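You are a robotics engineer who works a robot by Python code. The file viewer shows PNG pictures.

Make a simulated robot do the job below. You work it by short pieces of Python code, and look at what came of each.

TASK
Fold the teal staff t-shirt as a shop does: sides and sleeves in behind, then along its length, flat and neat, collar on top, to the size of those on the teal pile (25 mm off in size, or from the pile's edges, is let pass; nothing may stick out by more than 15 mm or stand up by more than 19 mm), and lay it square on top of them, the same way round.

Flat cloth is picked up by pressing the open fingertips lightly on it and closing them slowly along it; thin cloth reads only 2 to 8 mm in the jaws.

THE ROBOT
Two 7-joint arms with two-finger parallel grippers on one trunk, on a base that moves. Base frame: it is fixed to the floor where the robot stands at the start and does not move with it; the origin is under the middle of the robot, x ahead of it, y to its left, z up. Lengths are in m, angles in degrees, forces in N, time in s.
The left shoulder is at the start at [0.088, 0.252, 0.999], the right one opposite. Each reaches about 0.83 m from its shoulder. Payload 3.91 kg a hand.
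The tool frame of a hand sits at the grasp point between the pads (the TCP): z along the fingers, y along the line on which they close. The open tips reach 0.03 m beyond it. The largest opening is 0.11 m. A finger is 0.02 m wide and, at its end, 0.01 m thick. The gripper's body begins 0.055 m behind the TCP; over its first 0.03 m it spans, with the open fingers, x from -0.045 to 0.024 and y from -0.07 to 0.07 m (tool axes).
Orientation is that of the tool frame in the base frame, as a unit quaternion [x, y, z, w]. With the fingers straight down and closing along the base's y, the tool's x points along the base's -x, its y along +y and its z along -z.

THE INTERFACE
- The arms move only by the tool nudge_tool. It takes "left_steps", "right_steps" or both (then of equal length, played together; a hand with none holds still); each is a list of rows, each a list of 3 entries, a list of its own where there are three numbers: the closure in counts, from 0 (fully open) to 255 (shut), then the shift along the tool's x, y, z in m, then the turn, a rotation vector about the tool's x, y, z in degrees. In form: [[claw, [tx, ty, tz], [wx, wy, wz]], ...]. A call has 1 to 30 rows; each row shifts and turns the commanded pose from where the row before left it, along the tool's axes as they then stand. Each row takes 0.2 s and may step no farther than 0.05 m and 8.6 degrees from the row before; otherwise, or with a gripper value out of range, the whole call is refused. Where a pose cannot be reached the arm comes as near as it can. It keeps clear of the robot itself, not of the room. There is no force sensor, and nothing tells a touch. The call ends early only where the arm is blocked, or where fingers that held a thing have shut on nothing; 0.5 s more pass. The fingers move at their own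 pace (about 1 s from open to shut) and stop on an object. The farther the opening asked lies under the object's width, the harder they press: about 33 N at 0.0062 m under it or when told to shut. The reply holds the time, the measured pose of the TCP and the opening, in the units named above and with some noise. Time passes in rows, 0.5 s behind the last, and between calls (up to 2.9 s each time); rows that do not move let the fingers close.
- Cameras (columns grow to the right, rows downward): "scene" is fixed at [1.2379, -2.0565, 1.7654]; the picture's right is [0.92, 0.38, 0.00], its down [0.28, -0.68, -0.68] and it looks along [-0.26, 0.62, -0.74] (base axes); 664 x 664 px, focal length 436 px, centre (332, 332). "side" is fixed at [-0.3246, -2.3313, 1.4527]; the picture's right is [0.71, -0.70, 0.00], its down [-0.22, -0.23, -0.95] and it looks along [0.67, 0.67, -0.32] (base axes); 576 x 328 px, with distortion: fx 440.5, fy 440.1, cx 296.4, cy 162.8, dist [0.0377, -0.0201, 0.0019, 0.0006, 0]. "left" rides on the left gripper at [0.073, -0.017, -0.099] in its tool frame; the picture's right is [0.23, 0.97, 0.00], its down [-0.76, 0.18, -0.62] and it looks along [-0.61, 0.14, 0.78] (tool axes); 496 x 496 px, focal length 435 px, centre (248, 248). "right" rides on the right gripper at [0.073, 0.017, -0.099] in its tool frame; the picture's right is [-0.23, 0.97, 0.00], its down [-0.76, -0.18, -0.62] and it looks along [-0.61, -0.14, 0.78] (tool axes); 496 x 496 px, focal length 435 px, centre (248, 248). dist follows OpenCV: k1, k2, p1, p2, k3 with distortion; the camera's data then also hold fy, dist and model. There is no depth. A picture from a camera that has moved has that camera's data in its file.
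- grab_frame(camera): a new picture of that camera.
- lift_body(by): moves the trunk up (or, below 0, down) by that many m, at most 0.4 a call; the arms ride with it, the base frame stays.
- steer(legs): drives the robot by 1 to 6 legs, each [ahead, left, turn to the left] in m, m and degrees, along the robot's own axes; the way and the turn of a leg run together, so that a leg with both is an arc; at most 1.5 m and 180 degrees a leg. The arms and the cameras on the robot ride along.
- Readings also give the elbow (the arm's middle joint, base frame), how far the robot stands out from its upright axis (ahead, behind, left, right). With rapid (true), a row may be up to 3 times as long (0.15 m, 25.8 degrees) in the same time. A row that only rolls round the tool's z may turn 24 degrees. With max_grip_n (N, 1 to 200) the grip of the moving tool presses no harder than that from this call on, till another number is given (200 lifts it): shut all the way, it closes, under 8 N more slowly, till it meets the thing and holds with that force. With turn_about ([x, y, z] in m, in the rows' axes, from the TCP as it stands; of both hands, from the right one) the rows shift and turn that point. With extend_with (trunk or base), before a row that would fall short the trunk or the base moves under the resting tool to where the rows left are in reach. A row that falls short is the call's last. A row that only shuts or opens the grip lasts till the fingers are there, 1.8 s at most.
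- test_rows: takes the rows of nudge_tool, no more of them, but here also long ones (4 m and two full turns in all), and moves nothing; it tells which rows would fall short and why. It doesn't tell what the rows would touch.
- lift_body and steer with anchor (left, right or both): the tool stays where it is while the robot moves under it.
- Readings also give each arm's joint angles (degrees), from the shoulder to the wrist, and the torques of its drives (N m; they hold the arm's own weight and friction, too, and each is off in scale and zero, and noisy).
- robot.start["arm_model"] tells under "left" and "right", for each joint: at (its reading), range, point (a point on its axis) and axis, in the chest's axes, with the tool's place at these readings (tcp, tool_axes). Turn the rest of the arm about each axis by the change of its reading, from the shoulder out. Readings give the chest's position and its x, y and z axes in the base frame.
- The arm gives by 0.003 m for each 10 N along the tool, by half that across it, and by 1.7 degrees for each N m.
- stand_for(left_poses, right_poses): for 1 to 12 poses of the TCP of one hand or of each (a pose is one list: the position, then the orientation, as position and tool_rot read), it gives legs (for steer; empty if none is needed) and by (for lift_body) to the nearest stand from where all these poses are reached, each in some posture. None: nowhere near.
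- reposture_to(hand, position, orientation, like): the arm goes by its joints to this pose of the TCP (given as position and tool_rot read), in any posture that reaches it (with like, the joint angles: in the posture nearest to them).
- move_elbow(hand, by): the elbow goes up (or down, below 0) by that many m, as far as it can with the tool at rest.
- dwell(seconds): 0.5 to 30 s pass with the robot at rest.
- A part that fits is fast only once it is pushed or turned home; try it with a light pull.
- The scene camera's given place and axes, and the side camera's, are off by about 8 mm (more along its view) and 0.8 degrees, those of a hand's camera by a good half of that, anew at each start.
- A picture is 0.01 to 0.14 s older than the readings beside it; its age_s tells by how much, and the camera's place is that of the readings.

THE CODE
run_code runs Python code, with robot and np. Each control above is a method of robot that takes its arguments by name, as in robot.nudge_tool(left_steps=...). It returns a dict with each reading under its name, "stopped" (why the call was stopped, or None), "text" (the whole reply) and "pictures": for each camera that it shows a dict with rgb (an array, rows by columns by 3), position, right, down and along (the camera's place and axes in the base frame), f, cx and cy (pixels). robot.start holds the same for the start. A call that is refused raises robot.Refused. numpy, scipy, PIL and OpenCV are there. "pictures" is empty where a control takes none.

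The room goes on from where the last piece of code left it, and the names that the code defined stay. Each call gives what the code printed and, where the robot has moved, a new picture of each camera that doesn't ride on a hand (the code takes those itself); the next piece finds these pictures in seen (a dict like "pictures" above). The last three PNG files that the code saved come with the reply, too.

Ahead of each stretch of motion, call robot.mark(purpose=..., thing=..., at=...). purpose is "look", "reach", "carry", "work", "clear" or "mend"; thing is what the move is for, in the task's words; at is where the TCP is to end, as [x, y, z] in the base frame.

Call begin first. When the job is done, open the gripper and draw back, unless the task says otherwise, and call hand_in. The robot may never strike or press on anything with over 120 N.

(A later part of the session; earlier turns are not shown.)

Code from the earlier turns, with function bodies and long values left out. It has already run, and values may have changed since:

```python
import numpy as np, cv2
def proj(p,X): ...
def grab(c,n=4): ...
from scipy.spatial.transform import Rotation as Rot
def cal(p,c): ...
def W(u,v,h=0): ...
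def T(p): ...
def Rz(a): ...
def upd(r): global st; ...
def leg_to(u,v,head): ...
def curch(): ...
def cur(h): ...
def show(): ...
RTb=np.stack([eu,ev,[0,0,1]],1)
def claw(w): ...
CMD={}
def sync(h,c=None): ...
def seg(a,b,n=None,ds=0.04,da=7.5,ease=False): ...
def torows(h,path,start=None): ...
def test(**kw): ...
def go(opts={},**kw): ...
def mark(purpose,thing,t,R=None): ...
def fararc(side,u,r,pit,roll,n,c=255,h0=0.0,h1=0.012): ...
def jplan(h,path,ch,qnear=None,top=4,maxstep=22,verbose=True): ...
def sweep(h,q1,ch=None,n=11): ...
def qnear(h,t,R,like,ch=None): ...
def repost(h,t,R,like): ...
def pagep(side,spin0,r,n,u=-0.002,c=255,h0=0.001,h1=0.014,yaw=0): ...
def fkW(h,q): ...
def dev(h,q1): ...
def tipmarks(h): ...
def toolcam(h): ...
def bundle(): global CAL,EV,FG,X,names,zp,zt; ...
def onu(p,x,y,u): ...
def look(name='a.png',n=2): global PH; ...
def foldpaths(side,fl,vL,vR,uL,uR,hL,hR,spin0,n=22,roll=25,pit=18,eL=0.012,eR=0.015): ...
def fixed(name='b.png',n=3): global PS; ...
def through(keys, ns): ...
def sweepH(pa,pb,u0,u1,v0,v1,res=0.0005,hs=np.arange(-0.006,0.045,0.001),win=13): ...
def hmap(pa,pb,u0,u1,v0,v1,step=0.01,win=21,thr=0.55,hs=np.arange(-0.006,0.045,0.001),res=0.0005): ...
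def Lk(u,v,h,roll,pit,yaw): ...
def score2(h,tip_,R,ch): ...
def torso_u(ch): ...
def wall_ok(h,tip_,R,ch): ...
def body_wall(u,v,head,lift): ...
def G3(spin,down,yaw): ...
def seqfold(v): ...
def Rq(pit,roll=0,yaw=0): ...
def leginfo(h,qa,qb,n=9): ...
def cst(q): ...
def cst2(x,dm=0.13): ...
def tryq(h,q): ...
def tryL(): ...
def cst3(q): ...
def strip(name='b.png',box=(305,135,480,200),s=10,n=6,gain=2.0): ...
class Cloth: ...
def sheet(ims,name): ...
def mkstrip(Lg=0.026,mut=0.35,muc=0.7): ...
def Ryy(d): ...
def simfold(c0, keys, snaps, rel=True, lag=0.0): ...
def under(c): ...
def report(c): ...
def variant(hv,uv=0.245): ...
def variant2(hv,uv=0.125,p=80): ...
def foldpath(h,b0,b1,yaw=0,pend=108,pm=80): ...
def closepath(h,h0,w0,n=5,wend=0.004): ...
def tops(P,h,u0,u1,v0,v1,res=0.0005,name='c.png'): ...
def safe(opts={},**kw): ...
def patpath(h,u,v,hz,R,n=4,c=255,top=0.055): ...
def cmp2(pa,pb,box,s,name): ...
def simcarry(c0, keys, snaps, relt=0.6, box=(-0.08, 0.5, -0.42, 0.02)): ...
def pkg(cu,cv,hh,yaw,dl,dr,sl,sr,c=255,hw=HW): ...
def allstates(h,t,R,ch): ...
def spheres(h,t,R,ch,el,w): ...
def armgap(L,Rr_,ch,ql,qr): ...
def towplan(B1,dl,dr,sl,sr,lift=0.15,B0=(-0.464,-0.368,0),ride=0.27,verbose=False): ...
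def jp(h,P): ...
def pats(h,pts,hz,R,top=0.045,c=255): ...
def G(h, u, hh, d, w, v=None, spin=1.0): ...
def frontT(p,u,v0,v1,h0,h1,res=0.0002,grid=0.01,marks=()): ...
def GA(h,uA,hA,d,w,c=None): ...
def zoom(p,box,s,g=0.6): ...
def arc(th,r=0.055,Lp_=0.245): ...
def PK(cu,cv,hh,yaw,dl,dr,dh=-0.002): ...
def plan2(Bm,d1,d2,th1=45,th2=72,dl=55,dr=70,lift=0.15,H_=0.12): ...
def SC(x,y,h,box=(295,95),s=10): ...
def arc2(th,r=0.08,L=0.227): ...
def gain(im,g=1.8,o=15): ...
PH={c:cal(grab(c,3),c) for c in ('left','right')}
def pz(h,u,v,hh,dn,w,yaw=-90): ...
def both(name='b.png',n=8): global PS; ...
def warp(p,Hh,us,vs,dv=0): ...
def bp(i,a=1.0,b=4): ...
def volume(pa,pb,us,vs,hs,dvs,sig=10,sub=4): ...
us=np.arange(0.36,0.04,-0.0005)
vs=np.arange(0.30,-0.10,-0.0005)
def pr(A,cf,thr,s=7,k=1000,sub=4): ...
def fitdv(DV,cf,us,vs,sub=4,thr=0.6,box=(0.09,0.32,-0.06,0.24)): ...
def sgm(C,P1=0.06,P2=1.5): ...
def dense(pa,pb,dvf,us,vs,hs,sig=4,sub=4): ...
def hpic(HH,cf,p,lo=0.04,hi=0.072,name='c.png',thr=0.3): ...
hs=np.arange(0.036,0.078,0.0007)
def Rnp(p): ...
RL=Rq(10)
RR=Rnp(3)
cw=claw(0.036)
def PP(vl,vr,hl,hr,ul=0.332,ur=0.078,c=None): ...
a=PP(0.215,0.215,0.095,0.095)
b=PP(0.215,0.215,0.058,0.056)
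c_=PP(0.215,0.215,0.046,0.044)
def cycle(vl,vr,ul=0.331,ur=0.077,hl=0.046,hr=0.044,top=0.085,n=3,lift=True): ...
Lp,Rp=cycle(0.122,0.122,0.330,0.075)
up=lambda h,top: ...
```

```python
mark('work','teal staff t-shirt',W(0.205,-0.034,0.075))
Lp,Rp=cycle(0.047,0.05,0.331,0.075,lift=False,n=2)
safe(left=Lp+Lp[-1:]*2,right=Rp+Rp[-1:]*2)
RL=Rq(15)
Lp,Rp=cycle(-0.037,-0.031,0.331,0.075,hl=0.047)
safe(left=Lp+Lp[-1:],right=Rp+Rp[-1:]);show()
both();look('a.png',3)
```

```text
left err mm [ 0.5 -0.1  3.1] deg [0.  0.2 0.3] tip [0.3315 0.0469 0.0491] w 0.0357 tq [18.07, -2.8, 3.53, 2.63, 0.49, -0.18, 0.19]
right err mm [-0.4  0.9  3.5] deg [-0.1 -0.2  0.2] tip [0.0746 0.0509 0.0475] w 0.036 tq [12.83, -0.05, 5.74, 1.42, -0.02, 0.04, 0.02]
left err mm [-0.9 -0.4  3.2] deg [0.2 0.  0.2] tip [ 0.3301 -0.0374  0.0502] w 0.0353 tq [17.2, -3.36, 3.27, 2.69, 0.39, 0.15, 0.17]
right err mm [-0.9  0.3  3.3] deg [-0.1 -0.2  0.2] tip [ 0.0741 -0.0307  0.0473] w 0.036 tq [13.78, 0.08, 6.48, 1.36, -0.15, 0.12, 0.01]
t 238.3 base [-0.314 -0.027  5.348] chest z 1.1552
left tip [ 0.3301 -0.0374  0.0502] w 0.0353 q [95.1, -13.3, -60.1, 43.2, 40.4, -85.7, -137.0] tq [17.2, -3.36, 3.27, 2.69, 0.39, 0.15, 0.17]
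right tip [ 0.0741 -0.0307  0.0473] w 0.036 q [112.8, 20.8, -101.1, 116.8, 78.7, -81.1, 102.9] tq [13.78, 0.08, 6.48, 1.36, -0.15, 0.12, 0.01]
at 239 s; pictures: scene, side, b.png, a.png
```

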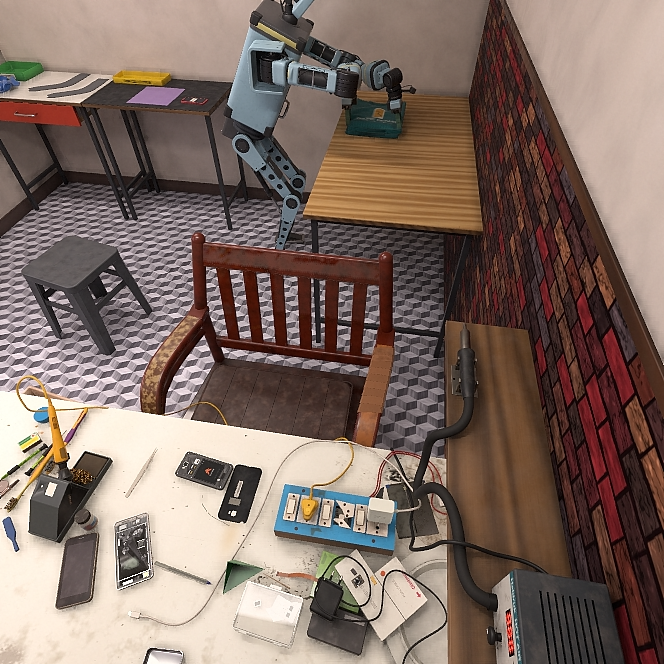

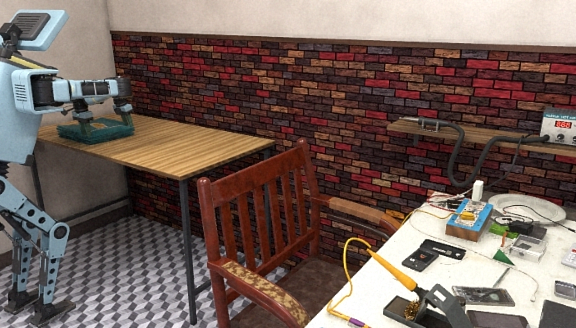

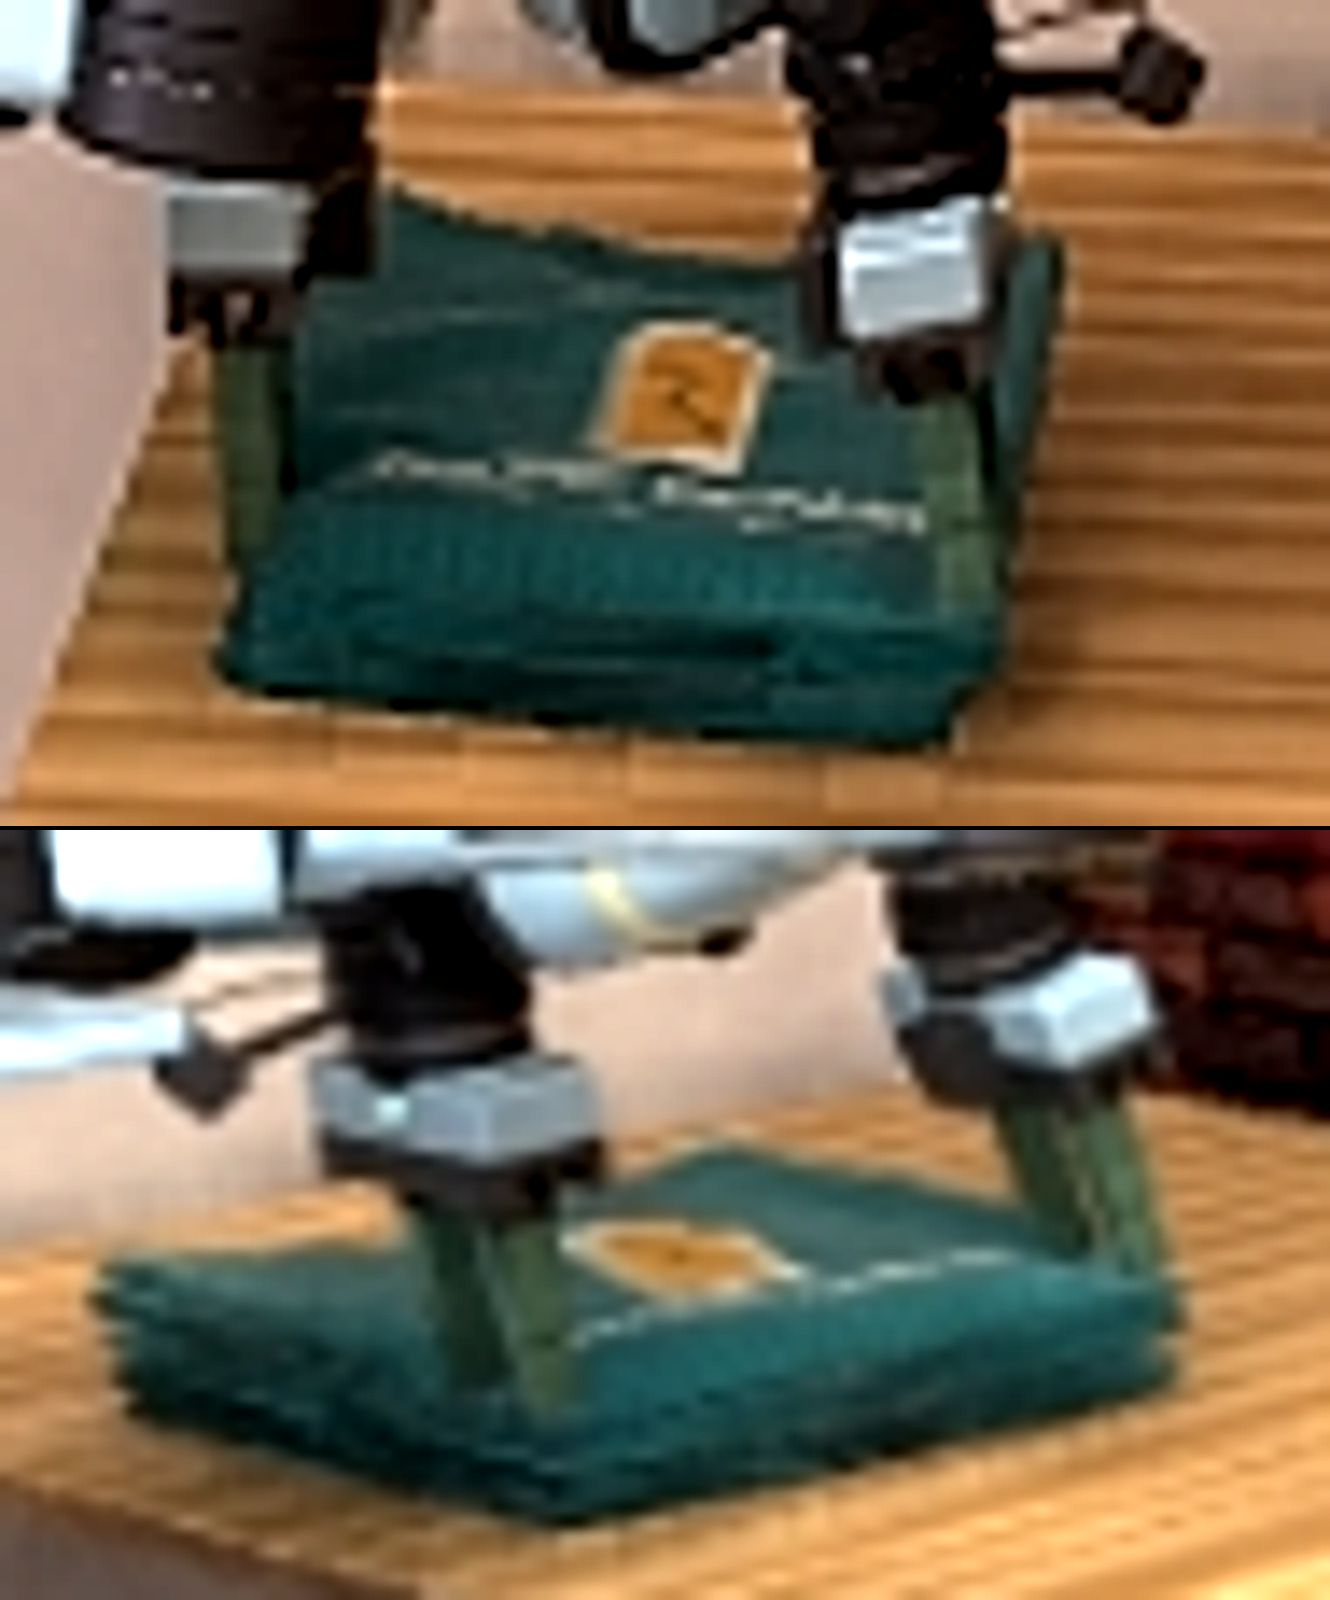

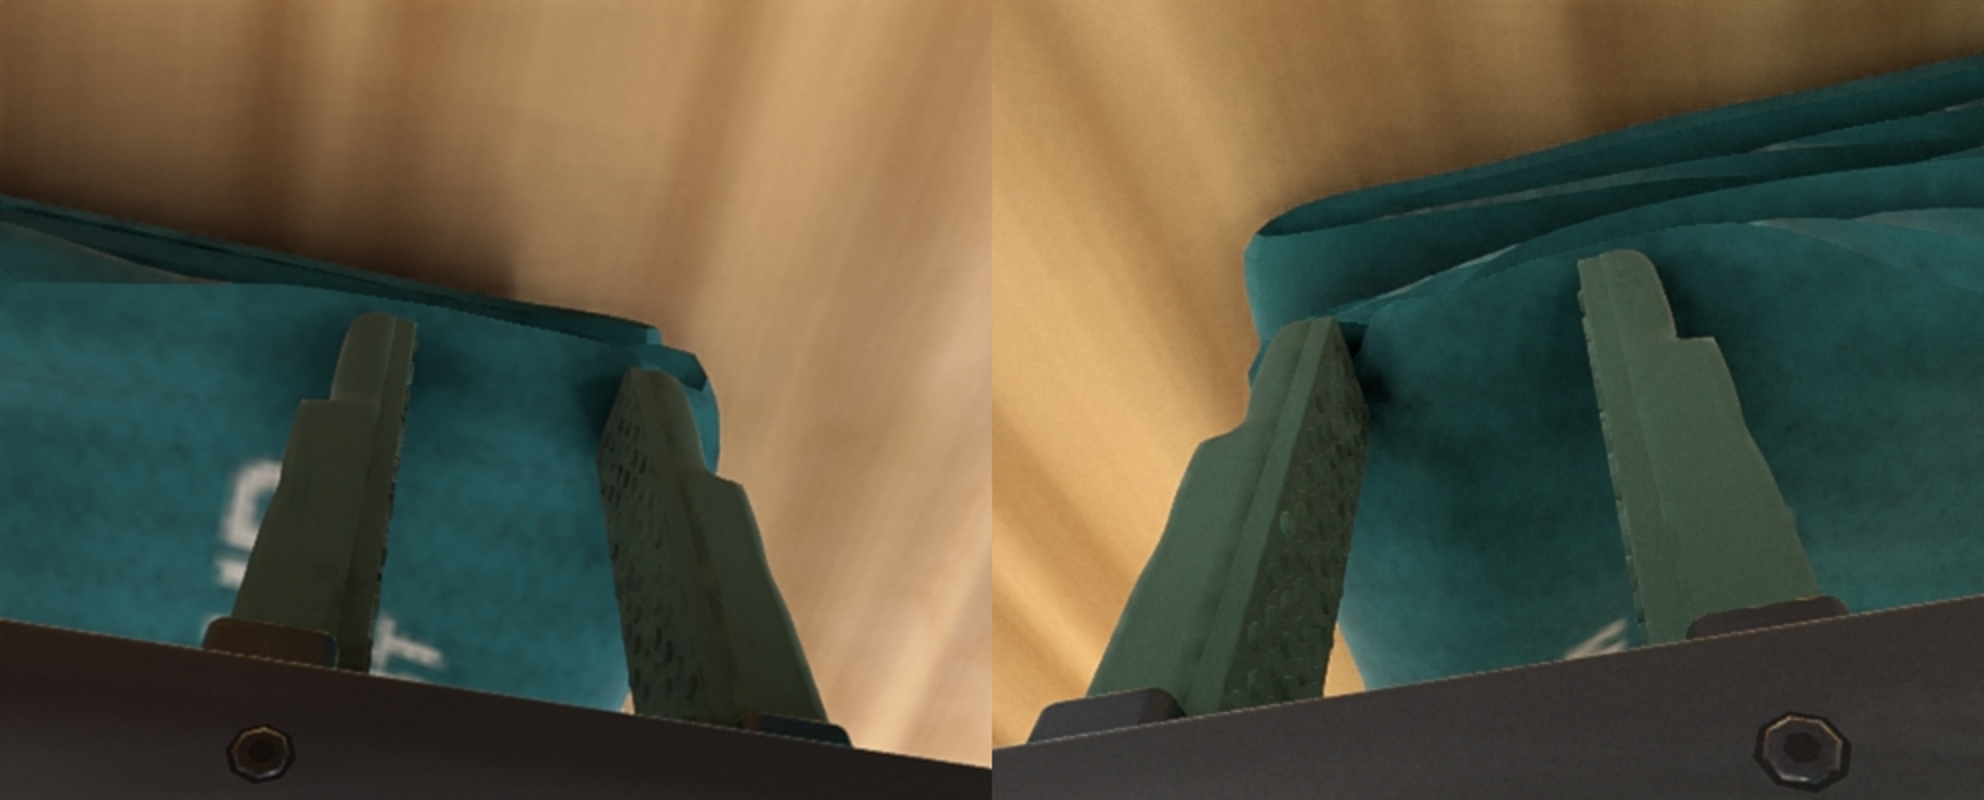

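```python
def camfor(h,t,R):
    p=PH[h];p0,R0=cur(h);tcp=t-0.03*R[:,2];M=R@R0.T;q=dict(p)
    q['position']=tcp+M@(np.array(p['position'])-p0)
    for k in ('right','down','along'): q[k]=M@np.array(p[k])
    return q
def cover(h,t,R):
    q=camfor(h,t,R);pts=np.array([W(u,v,0.058) for u in np.linspace(0.062,0.342,8) for v in np.linspace(-0.078,0.26,9)]);uv=proj(q,pts)
    lim=(310+uv[:,0]*0.15) if h=='left' else (372-uv[:,0]*0.15)
    return ((uv[:,0]>3)&(uv[:,0]<493)&(uv[:,1]>3)&(uv[:,1]<lim-3)).mean()
ch=curch();res=[]
Rroll=lambda a:RTb@Rot.from_euler('x',a,degrees=True).as_matrix()@RTb.T
for hh in (0.26,0.29):
  BL=[];BR=[]
  for ul in (0.29,0.31,0.33):
    for vl in (0.08,0.11,0.14):
      for p in (0,5,10):
        for ro in (0,-8):
          L=(W(ul,vl,hh),Rroll(ro)@Rq(p),0);s,q=wall_ok('left',L[0],L[1],ch)
          if q is not None and s.max()>14: BL.append((cover('left',L[0],L[1]),s.max(),ul,vl,p,ro,L))
  for ur in (0.06,0.08,0.1):
    for vr in (0.02,0.05,0.08):
      for p in (-8,-4,0):
        for ro in (0,8,16):
          L=(W(ur,vr,hh),Rroll(ro)@Rnp(p),0);s,q=wall_ok('right',L[0],L[1],ch)
          if q is not None and s.max()>14: BR.append((cover('right',L[0],L[1]),s.max(),ur,vr,p,ro,L))
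  BL.sort(key=lambda x:-x[0]);BR.sort(key=lambda x:-x[0])
  for a in BL[:6]:
    for b in BR[:6]:
      r=jp('left',[(a[-1],b[-1],ch)]);r2=jp('right',[(a[-1],b[-1],ch)])
      res.append((round(a[0]+b[0],2),round(float(armgap(a[-1],b[-1],ch,r[2][0],r2[2][0])),3),hh,np.round(a[:6],2).tolist(),np.round(b[:6],2).tolist()))
for x in sorted([x for x in res if x[1]>0.025],key=lambda x:(-x[0],-x[1]))[:14]: print(x)
```

```text
(np.float64(1.94), 0.082, 0.29, [0.99, 25.55, 0.33, 0.14, 5.0, -8.0], [0.96, 28.24, 0.06, 0.08, -4.0, 8.0])
(np.float64(1.94), 0.081, 0.29, [0.99, 28.78, 0.31, 0.14, 10.0, 0.0], [0.96, 28.24, 0.06, 0.08, -4.0, 8.0])
(np.float64(1.94), 0.064, 0.29, [0.99, 22.91, 0.33, 0.14, 5.0, 0.0], [0.96, 28.24, 0.06, 0.08, -4.0, 8.0])
(np.float64(1.94), 0.063, 0.29, [0.99, 28.63, 0.31, 0.11, 10.0, 0.0], [0.96, 28.24, 0.06, 0.08, -4.0, 8.0])
(np.float64(1.94), 0.043, 0.29, [0.99, 19.47, 0.33, 0.11, 5.0, 0.0], [0.96, 28.24, 0.06, 0.08, -4.0, 8.0])
(np.float64(1.93), 0.149, 0.29, [0.99, 25.55, 0.33, 0.14, 5.0, -8.0], [0.94, 24.32, 0.06, 0.02, 0.0, 16.0])
(np.float64(1.93), 0.147, 0.29, [0.99, 25.55, 0.33, 0.14, 5.0, -8.0], [0.94, 32.27, 0.06, 0.02, -4.0, 16.0])
(np.float64(1.93), 0.14, 0.29, [0.99, 28.78, 0.31, 0.14, 10.0, 0.0], [0.94, 24.32, 0.06, 0.02, 0.0, 16.0])
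(np.float64(1.93), 0.136, 0.29, [0.99, 28.78, 0.31, 0.14, 10.0, 0.0], [0.94, 32.27, 0.06, 0.02, -4.0, 16.0])
(np.float64(1.93), 0.127, 0.29, [0.99, 22.91, 0.33, 0.14, 5.0, 0.0], [0.94, 24.32, 0.06, 0.02, 0.0, 16.0])
(np.float64(1.93), 0.125, 0.29, [0.99, 22.91, 0.33, 0.14, 5.0, 0.0], [0.94, 32.27, 0.06, 0.02, -4.0, 16.0])
(np.float64(1.93), 0.122, 0.29, [0.99, 25.55, 0.33, 0.14, 5.0, -8.0], [0.94, 25.56, 0.06, 0.05, 0.0, 16.0])
(np.float64(1.93), 0.121, 0.29, [0.99, 28.63, 0.31, 0.11, 10.0, 0.0], [0.94, 24.32, 0.06, 0.02, 0.0, 16.0])
(np.float64(1.93), 0.118, 0.29, [0.99, 28.63, 0.31, 0.11, 10.0, 0.0], [0.94, 32.27, 0.06, 0.02, -4.0, 16.0])
at 239 s; pictures: none, as the robot has not moved
```

```python
EL=(W(0.31,0.125,0.285),Rq(10),0);ER=(W(0.062,0.08,0.285),Rroll(8)@Rnp(-5),0)
Lp=up('left',0.10);Rp=up('right',0.10)
Lp+=seg(Lp[-1],EL,7,ease=True);Rp+=seg(Rp[-1],ER,7,ease=True)
mark('clear','teal staff t-shirt',W(0.19,0.10,0.315))
safe(left=Lp,right=Rp);show()
both();look('a.png',8);PUP2=PH
S=volume(PH['left'],PH['right'],us,vs,np.arange(0.036,0.078,0.001),list(range(-10,11)))
b=S.reshape(-1,*S.shape[2:]);ix=b.argmax(0);cf=b.max(0);DV=np.arange(-10,11)[ix//42]
dvf=fitdv(DV,cf,us,vs,thr=0.5)
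H2,c2=dense(PH['left'],PH['right'],dvf,us,vs,hs)
pr(H2,c2,0.3);hpic(H2,c2,PH['left'])
```

```text
left err mm [ 0.  -0.2 -0.1] deg [0.  0.2 0.2] tip [0.31   0.1248 0.2849] w 0.11 tq [22.13, -0.81, 6.74, -0.01, 0.06, 0.07, 0.09]
right err mm [-0.2  0.   0.3] deg [ 0.2 -0.2 -0.1] tip [0.0618 0.08   0.2853] w 0.11 tq [15.89, 1.67, 8.9, -0.94, -0.1, 0.23, 0.0]
t 241.9 base [-0.314 -0.027  5.348] chest z 1.154
left tip [0.31   0.1248 0.2849] w 0.11 q [120.0, 11.6, -65.2, 62.3, 73.7, -107.0, -138.6] tq [22.13, -0.81, 6.74, -0.01, 0.06, 0.07, 0.09]
right tip [0.0618 0.08   0.2853] w 0.11 q [131.0, 6.4, -78.6, 95.6, 110.1, -92.8, 97.7] tq [15.89, 1.67, 8.9, -0.94, -0.1, 0.23, 0.0]
      294 280 266 252 238 224 210 196 182 168 154 140 126 112  98  84  70  56  42  28  14   0 -14 -28 -42 -56 -70 -84 -98
0.354   .   .   .   .   .   .   .   .  46  56  46  52   .  44  43   .   .  47   .  45  42  41   .   .   .   .   .   .   .
0.340   .   .  38  56  58  57  59  60  60  60  59  58  58  67  70  65  63  62  59  61  57  54  53  52  50  48  49   .  47
0.326  43  44  38  65  58  58  56  57  60  58  59  59  60  60  58  57  56  57  57  56  56  56  55  55  55  53  51  46  40
0.312   .  40  42  52  53  54  53  53  53  53  53  53  53  52  51  51  50  51  52  51  51  51  51  52  55  56  53  47  42
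0.298  41  38   .  51  52  53  52  51  51  51  51  50  50  50  49  49  49  49  49  48  48  49  49  51  54  57  56  47  41
0.284  67   .  54  51  52  53  52  51  51  51  51  50  50  50  50  49  49  49  48  48  48  48  49  51  54  58  57  47  39
0.270  58   .  36  36  50  53  52  52  51  51  51  51  50  51  52  52  50  49  49  49  48  48  48  51  54  58  57  46  40
0.256  59  64  36  67  50  51  51  52  52  51  51  52  52  53  55  56  53  49  49  48  48  48  48  50  53  58   .  46  42
0.242  62   .  36  70  48  49  47  51  51  51  51  53  55  56  58  59  57  52  49  48  48  48  48  49  52   .  38   .   .
0.228   .  37   .  66  46  48  44  48  50  52  53  59  59  60   .  36   .  53  51  48  46  48  47  48  50   .  72   .   .
0.214   .  76  42   .  46  46  43  46  49  54  58  62  63  60   .  58  55  53  53  51  50  51  48  47  48  73  70  70   .
0.200   .   .  50  52  49  44  42  46  49  55  61  63  63  60  58   .   .   .  52  53  52  53  49  48  49  56  47   .  56
0.186   .   .  63  50  45  44  45  46  50  57  61  62  60  57  54  52  51  50  50  52  53  54  51  48  49  52   .  45  38
0.172   .   .  36  36  47  47  46  48  53  57  58  60  58  56  53  51  51  75  74  52  54  54  51  49  50  54   .   .  74
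0.158   .   .  58  57   .  51  48  51  53  53  55  59  59  57  55  53  52  52  53  53  53  52  50  51  55  58   .   .  74
0.144   .  67  67  74  53  53  52  53  53  52  53  57  61  61  58  56  56  55  55  53  51  50  50  53  60  60  65   .   .
0.130  59  70  72  74  54  55  53  53  53  52  53  56  62  63  61  58  56  54  53  51  50  50  51  56  63  62  60  56   .
0.116   .  69   .  73  56  55  53  53  52  52  52  55  58  63  61  57  54  52  51  50  51  50  53  60  64  63  57  73   .
0.102   .  68   .  56  58  58  54  53  53  53  53  54  56  61  62  56  54  53  52  52  52  52  56  62  65  63  56  74  78
0.088   .  49  77  60  60  60  58  58  56  56  56  56  57  60  63  59  58  57  58  58  58  56  56  62  65  63  53  71  46
0.074   .   .   .  45  60  63  63  63  61  59  59  59  60  61  63  63  64  65  65  65  63  58  59  64  66  62  46  58  44
0.060   .   .   .   .   .  68  67  68  68  56  71  53  67  67  68  68  68  69  68  67  67  65  65  64  65  47  46  36   .
0.046   .   .   .   .   .   .   .   .   .   .  51  53  49  52  41  39  40   .   .  42  43  44   .  61  60   .  57  51   .
at 242 s; pictures: scene, side, b.png, a.png, c.png
```

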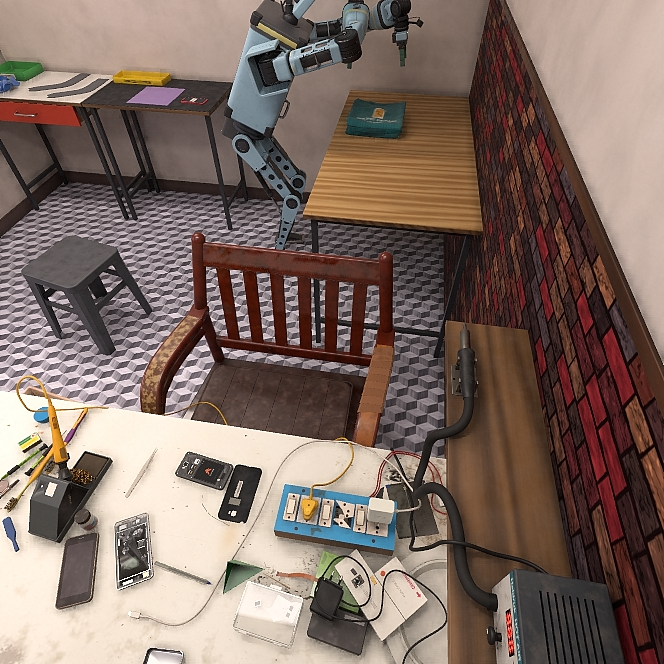

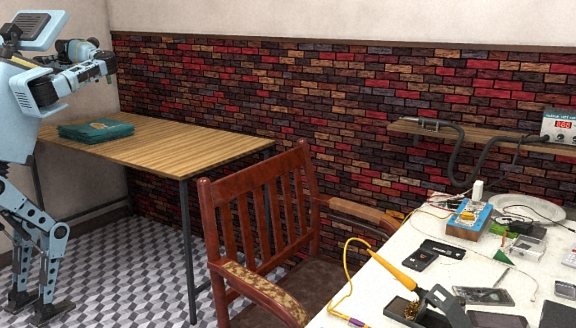

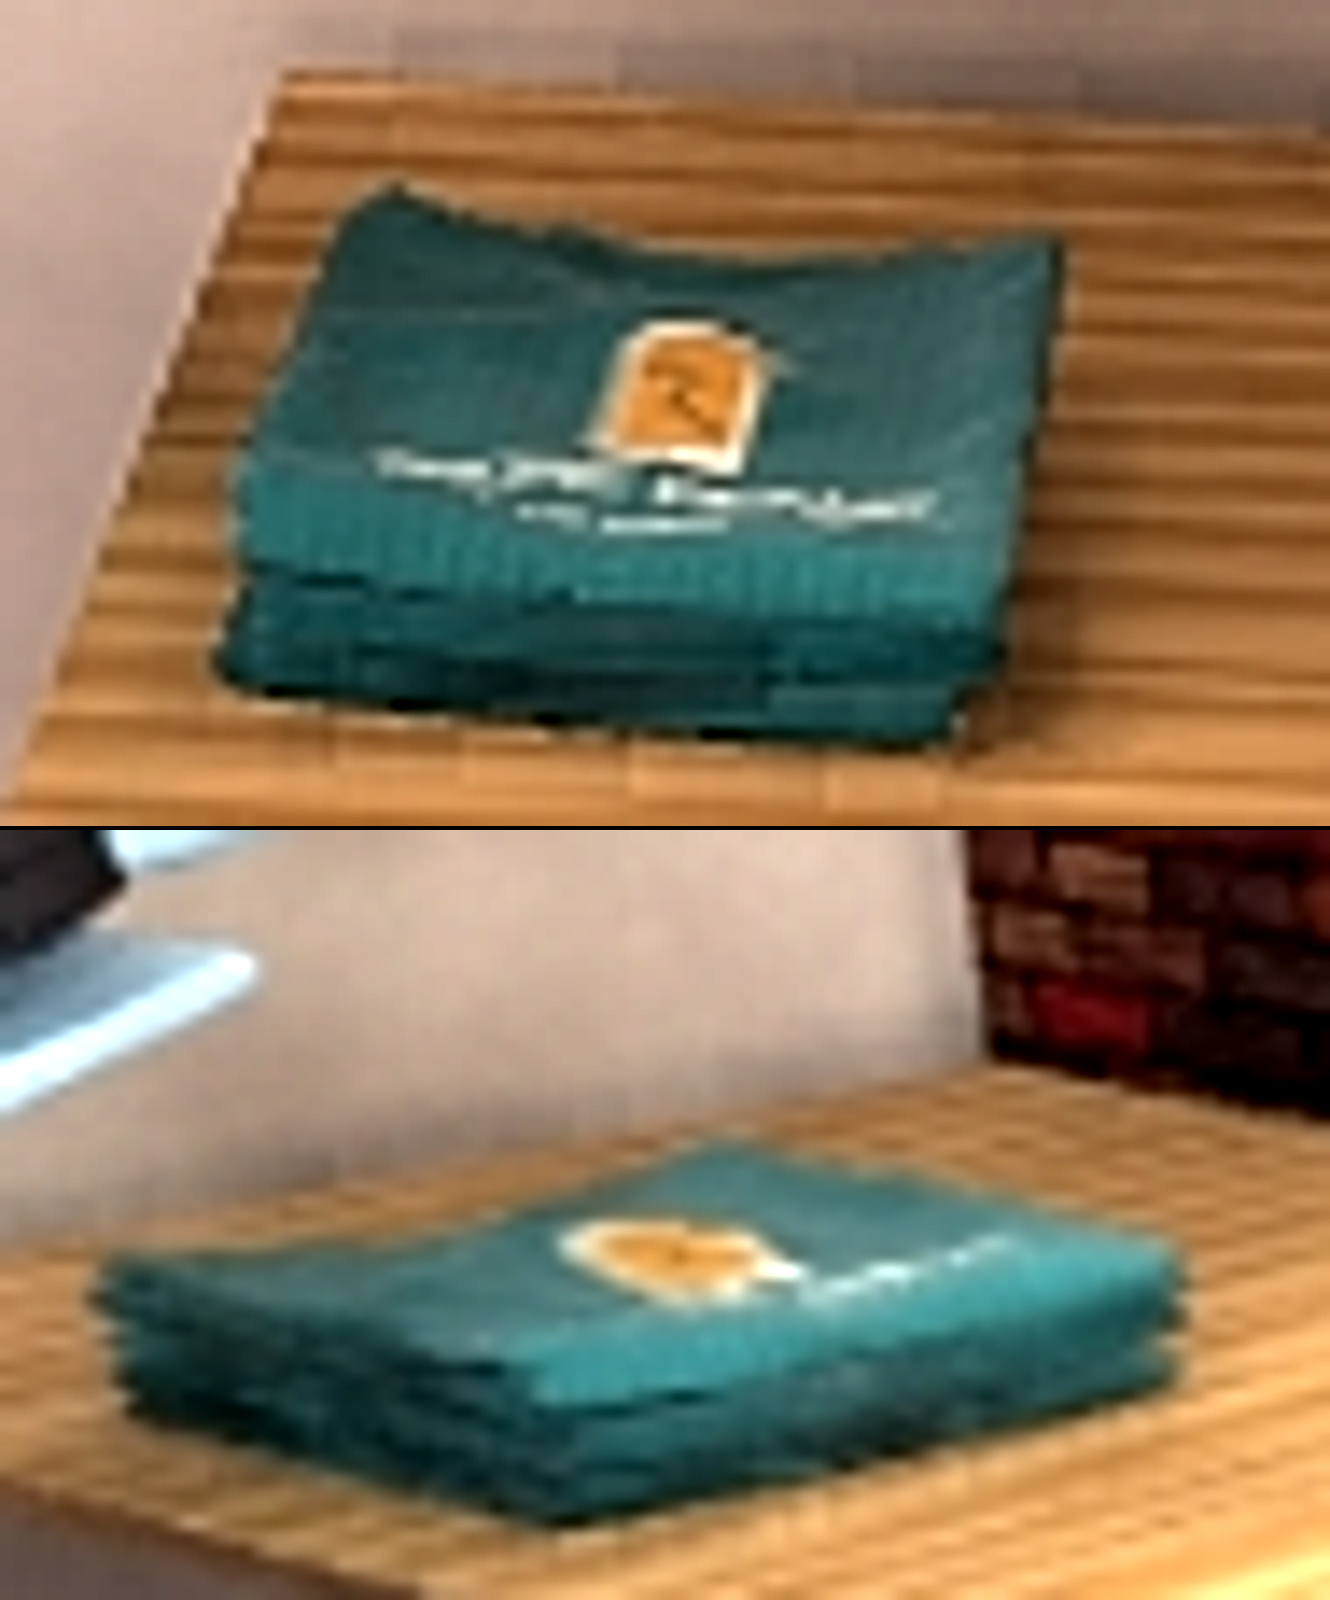

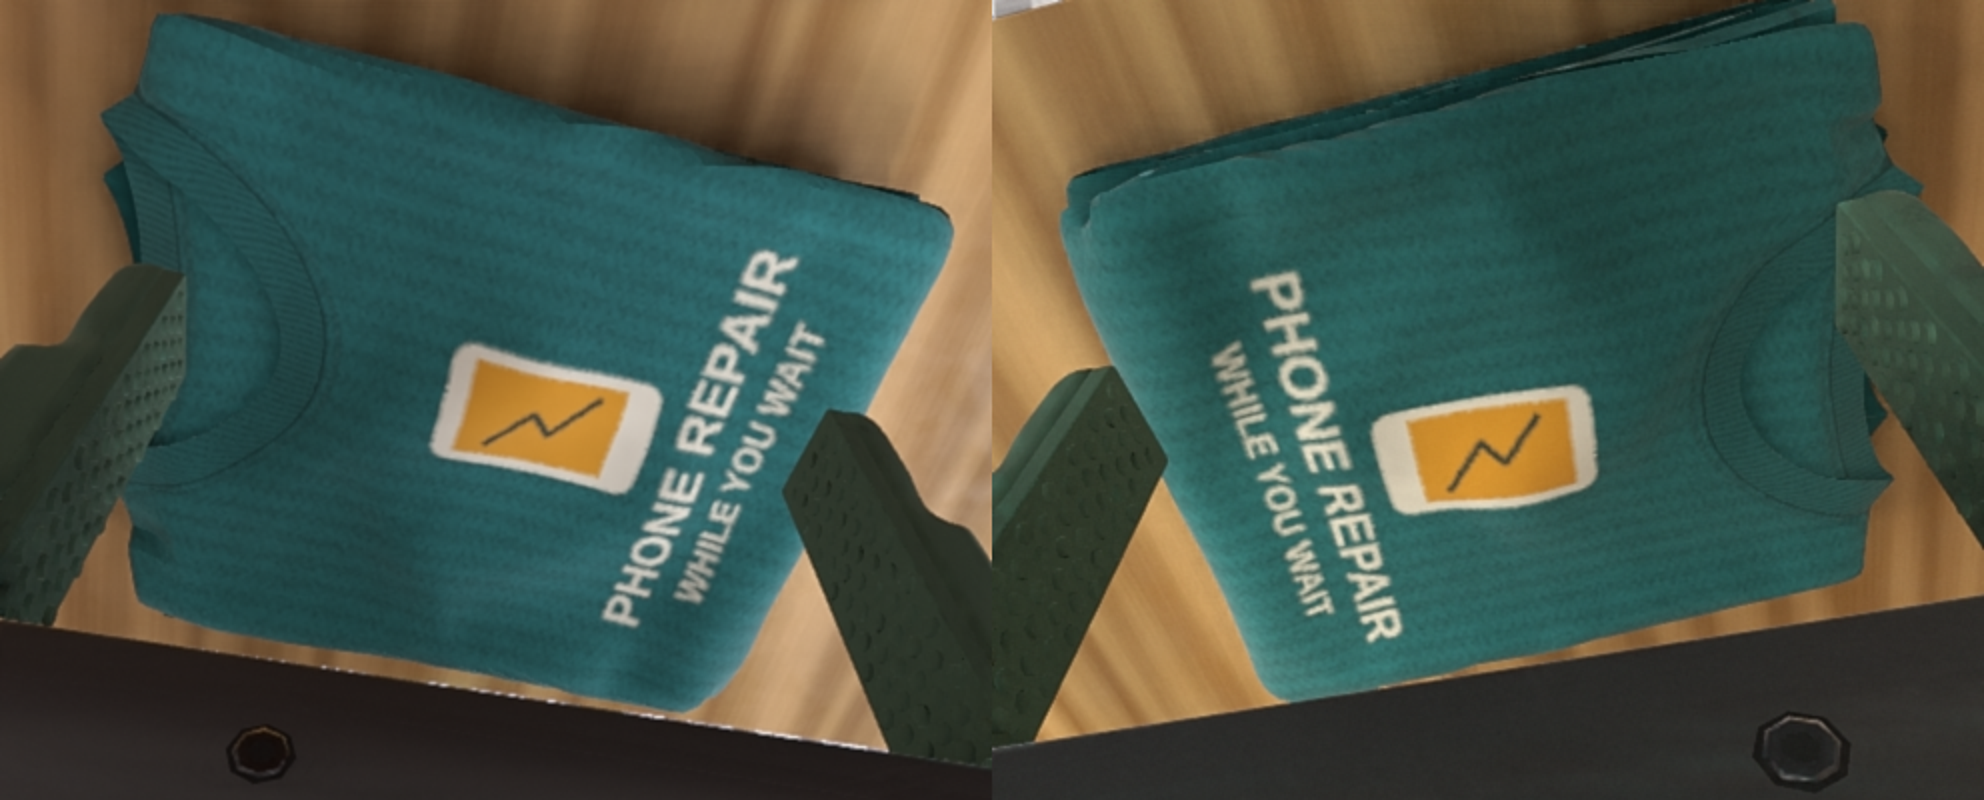

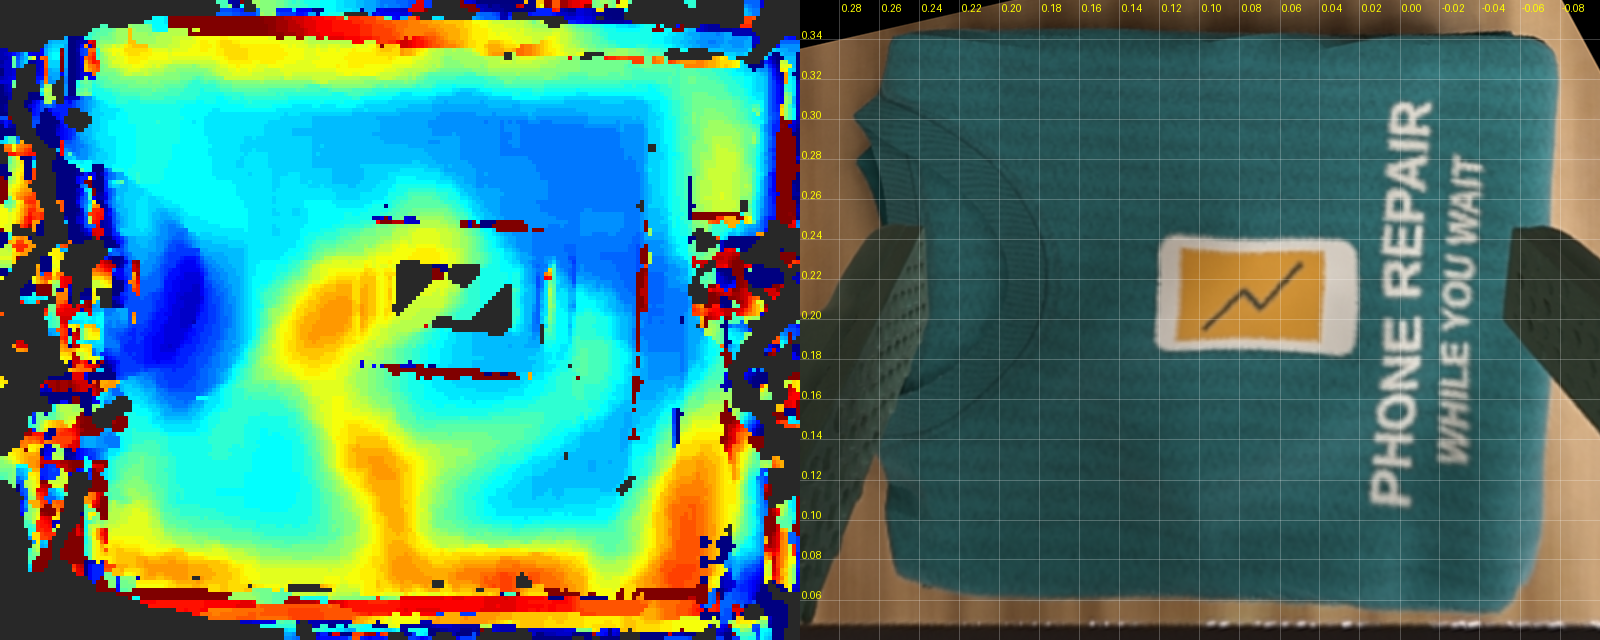

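```python
Ryaw=lambda a:RTb@Rz(np.radians(a))[0]@RTb.T
print('top median',np.median(H2[(c2>0.4)][...]))
print('     ',' '.join('%3d'%round(1000*vs[j*4]) for j in range(20,190,5)))
for i in range(128,152,2): print('%.3f'%us[i*4],' '.join('%3d'%round(H2[i,j]*1000) if c2[i,j]>0.3 else '  .' for j in range(20,190,5)))
ch=curch()
def chk(L,R_):
    r=jp('left',[(L,R_,ch)]);r2=jp('right',[(L,R_,ch)])
    print(int(r[1][0]),r[2][0].round(0),int(r2[1][0]),r2[2][0].round(0),round(float(armgap(L,R_,ch,r[2][0],r2[2][0])),3))
chk((W(0.075,0.213,0.045),Rq(0),0),(W(0.07,0.022,0.045),Rnp(3),0))
for yl in (106,-74):
  for yr in (90,-90):
    print(yl,yr,(RTb.T@Ryaw(yl)@Rq(0))[:,0].round(2),(RTb.T@Ryaw(yr)@Rnp(0))[:,0].round(2));chk((W(0.166,0.126,0.05),Ryaw(yl)@Rq(0),0),(W(0.1,-0.046,0.045),Ryaw(yr)@Rnp(0),0))
```

```text
top median 0.05349999999999998
      260 250 240 230 220 210 200 190 180 170 160 150 140 130 120 110 100  90  80  70  60  50  40  30  20  10   0 -10 -20 -30 -40 -50 -60 -70
0.104  36  73  58  59  56  53  53  53  53  53  53  53  54  56  58  62  63  58  56  54  53  51  51  51  52  51  52  55  58  62  65  65  61  57
0.100  73  56  58  59  56  55  54  54  53  53  53  53  54  56  58  61  63  58  56  55  53  53  52  52  53  53  53  55  58  62  65  65  61  56
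0.096  71  67  59  59  58  56  55  55  54  53  53  53  54  56  58  61  63  58  56  56  55  54  54  54  54  54  54  55  58  62  65  65  61  56
0.092  74  66  60  60  58  57  56  55  55  54  54  54  55  56  58  61  62  60  58  57  56  56  56  56  56  56  55  55  58  62  65  39  39  55
0.088  78  63  60  60  59  58  57  58  56  56  55  56  56  56  58  61  63  60  58  58  59  57  58  58  58  57  56  56  58  63  65  37  39  53
0.084  74  61  62  61  61  62  60  59  58  56  56  56  56  57  59  61  63  61  61  61  60  61  61  62  60  60  56  56  59  63  65  65  39  51
0.080  74  42  62  63  63  63  62  61  59  58  58  58  58  58  60  61  63  63  61  63  63  64  63  63  62  60  57  58  60  64  65  37  37  49
0.076  70  45  63  62  63  63  63  62  60  59  59  59  59  59  60  62  63  63  63  63  64  65  65  65  63  62  58  58  61  65  66  65  60  48
0.072   .  78  56  62  62  63  63  62  60  59  59  59  59  59  60  61  63  63  63  64  65  66   .  65  64  63  59  60  63  65  66  38  42  46
0.068   .  77  56  60  60  62  62  62  61  60  59   .  63  58  60  61  63  63   .  63  65  66   .  62  64  63  59  60  63  65  66  75  42  45
0.064   .   .  77  76  74  74  74  74  57  56  55  58  58  58  60  60  59  60  60  61  62  37  63  61  76  63  60  75  63  74  73  74  39  46
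0.060   .   .   .  68  67  67  67  68  69  56  55  70  53  69  67  67  68  68  68  68  68  69  68  67  68  65  65  65  65  65  65  74  47  46
11 [ 137.   41. -131.  123.   90.  -59. -109.] 34 [ 114.   11. -102.  109.   81.  -80.  105.] 0.031
106 90 [-0.28  0.96  0.  ] [ 0. -1.  0.]
40 [ 119.   28. -106.  100.   90.  -75.   -8.] 31 [110.  24. -97. 112.  81. -83.   4.] 0.08
106 -90 [-0.28  0.96  0.  ] [-0.  1.  0.]
40 [ 119.   28. -106.  100.   90.  -75.   -8.] 31 [110.  24. -97. 112. -99.  83.   4.] 0.033
-74 90 [ 0.28 -0.96  0.  ] [ 0. -1.  0.]
6 [ 143.   12. -140.  100.  117.  -46.  164.] 31 [110.  24. -97. 112.  81. -83.   4.] 0.055
-74 -90 [ 0.28 -0.96  0.  ] [-0.  1.  0.]
6 [ 143.   12. -140.  100.  117.  -46.  164.] 31 [110.  24. -97. 112. -99.  83.   4.] 0.033
at 242 s; pictures: none, as the robot has not moved
```

```python
RR=Rnp(3);RLs=Ryaw(106)@Rq(0);RRs=Ryaw(90)@Rnp(0)
a=(W(0.071,0.066,0.095),RR,cw);b=(W(0.071,0.066,0.057),RR,cw);e=(W(0.071,0.066,0.042),RR,cw)
Rp=seg(CMD['right'],a,7,ease=True)+seg(a,b,2)+seg(b,e,2)+[e]*3
HL=(W(0.27,0.17,0.14),RLs,claw(0.07))
Lp=seg(CMD['left'],HL,14)
ch=curch();r=jp('left',[(x,y,ch) for x,y in zip(Lp,Rp)]);r2=jp('right',[(x,y,ch) for x,y in zip(Lp,Rp)])
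print(r[1].round(0),r2[1].round(0),[float(round(armgap(x,y,ch,qa,qb),3)) for x,y,qa,qb in zip(Lp,Rp,r[2],r2[2])])
mark('work','teal staff t-shirt',e[0],RR)
safe(left=Lp,right=Rp);show()
both();look('a.png',3)
```

```text
[27. 28. 29. 29. 30. 31. 32. 33. 34. 34. 34. 34. 34. 33.] [30. 30. 30. 29. 28. 28. 28. 28. 28. 28. 28. 28. 28. 28.] [0.068, 0.071, 0.077, 0.088, 0.1, 0.112, 0.12, 0.119, 0.115, 0.112, 0.109, 0.106, 0.105, 0.105]
left err mm [-0.6  0.2  0.1] deg [ 0.1 -0.1 -0. ] tip [0.2694 0.1702 0.1401] w 0.0701 tq [21.55, -0.65, 7.51, 0.7, 0.38, -0.14, 0.13]
right err mm [0.3 0.2 5. ] deg [ 0.  -0.3  0.1] tip [0.0713 0.0662 0.047 ] w 0.0357 tq [11.62, -1.06, 4.94, 0.68, -0.01, 0.35, -0.01]
t 245.2 base [-0.314 -0.027  5.348] chest z 1.1545
left tip [0.2694 0.1702 0.1401] w 0.0701 q [105.4, 21.4, -68.8, 73.1, 75.4, -103.4, -31.1] tq [21.55, -0.65, 7.51, 0.7, 0.38, -0.14, 0.13]
right tip [0.0713 0.0662 0.047 ] w 0.0357 q [114.6, 3.5, -102.0, 101.5, 83.1, -79.3, 104.6] tq [11.62, -1.06, 4.94, 0.68, -0.01, 0.35, -0.01]
at 245 s; pictures: scene, side, b.png, a.png
```

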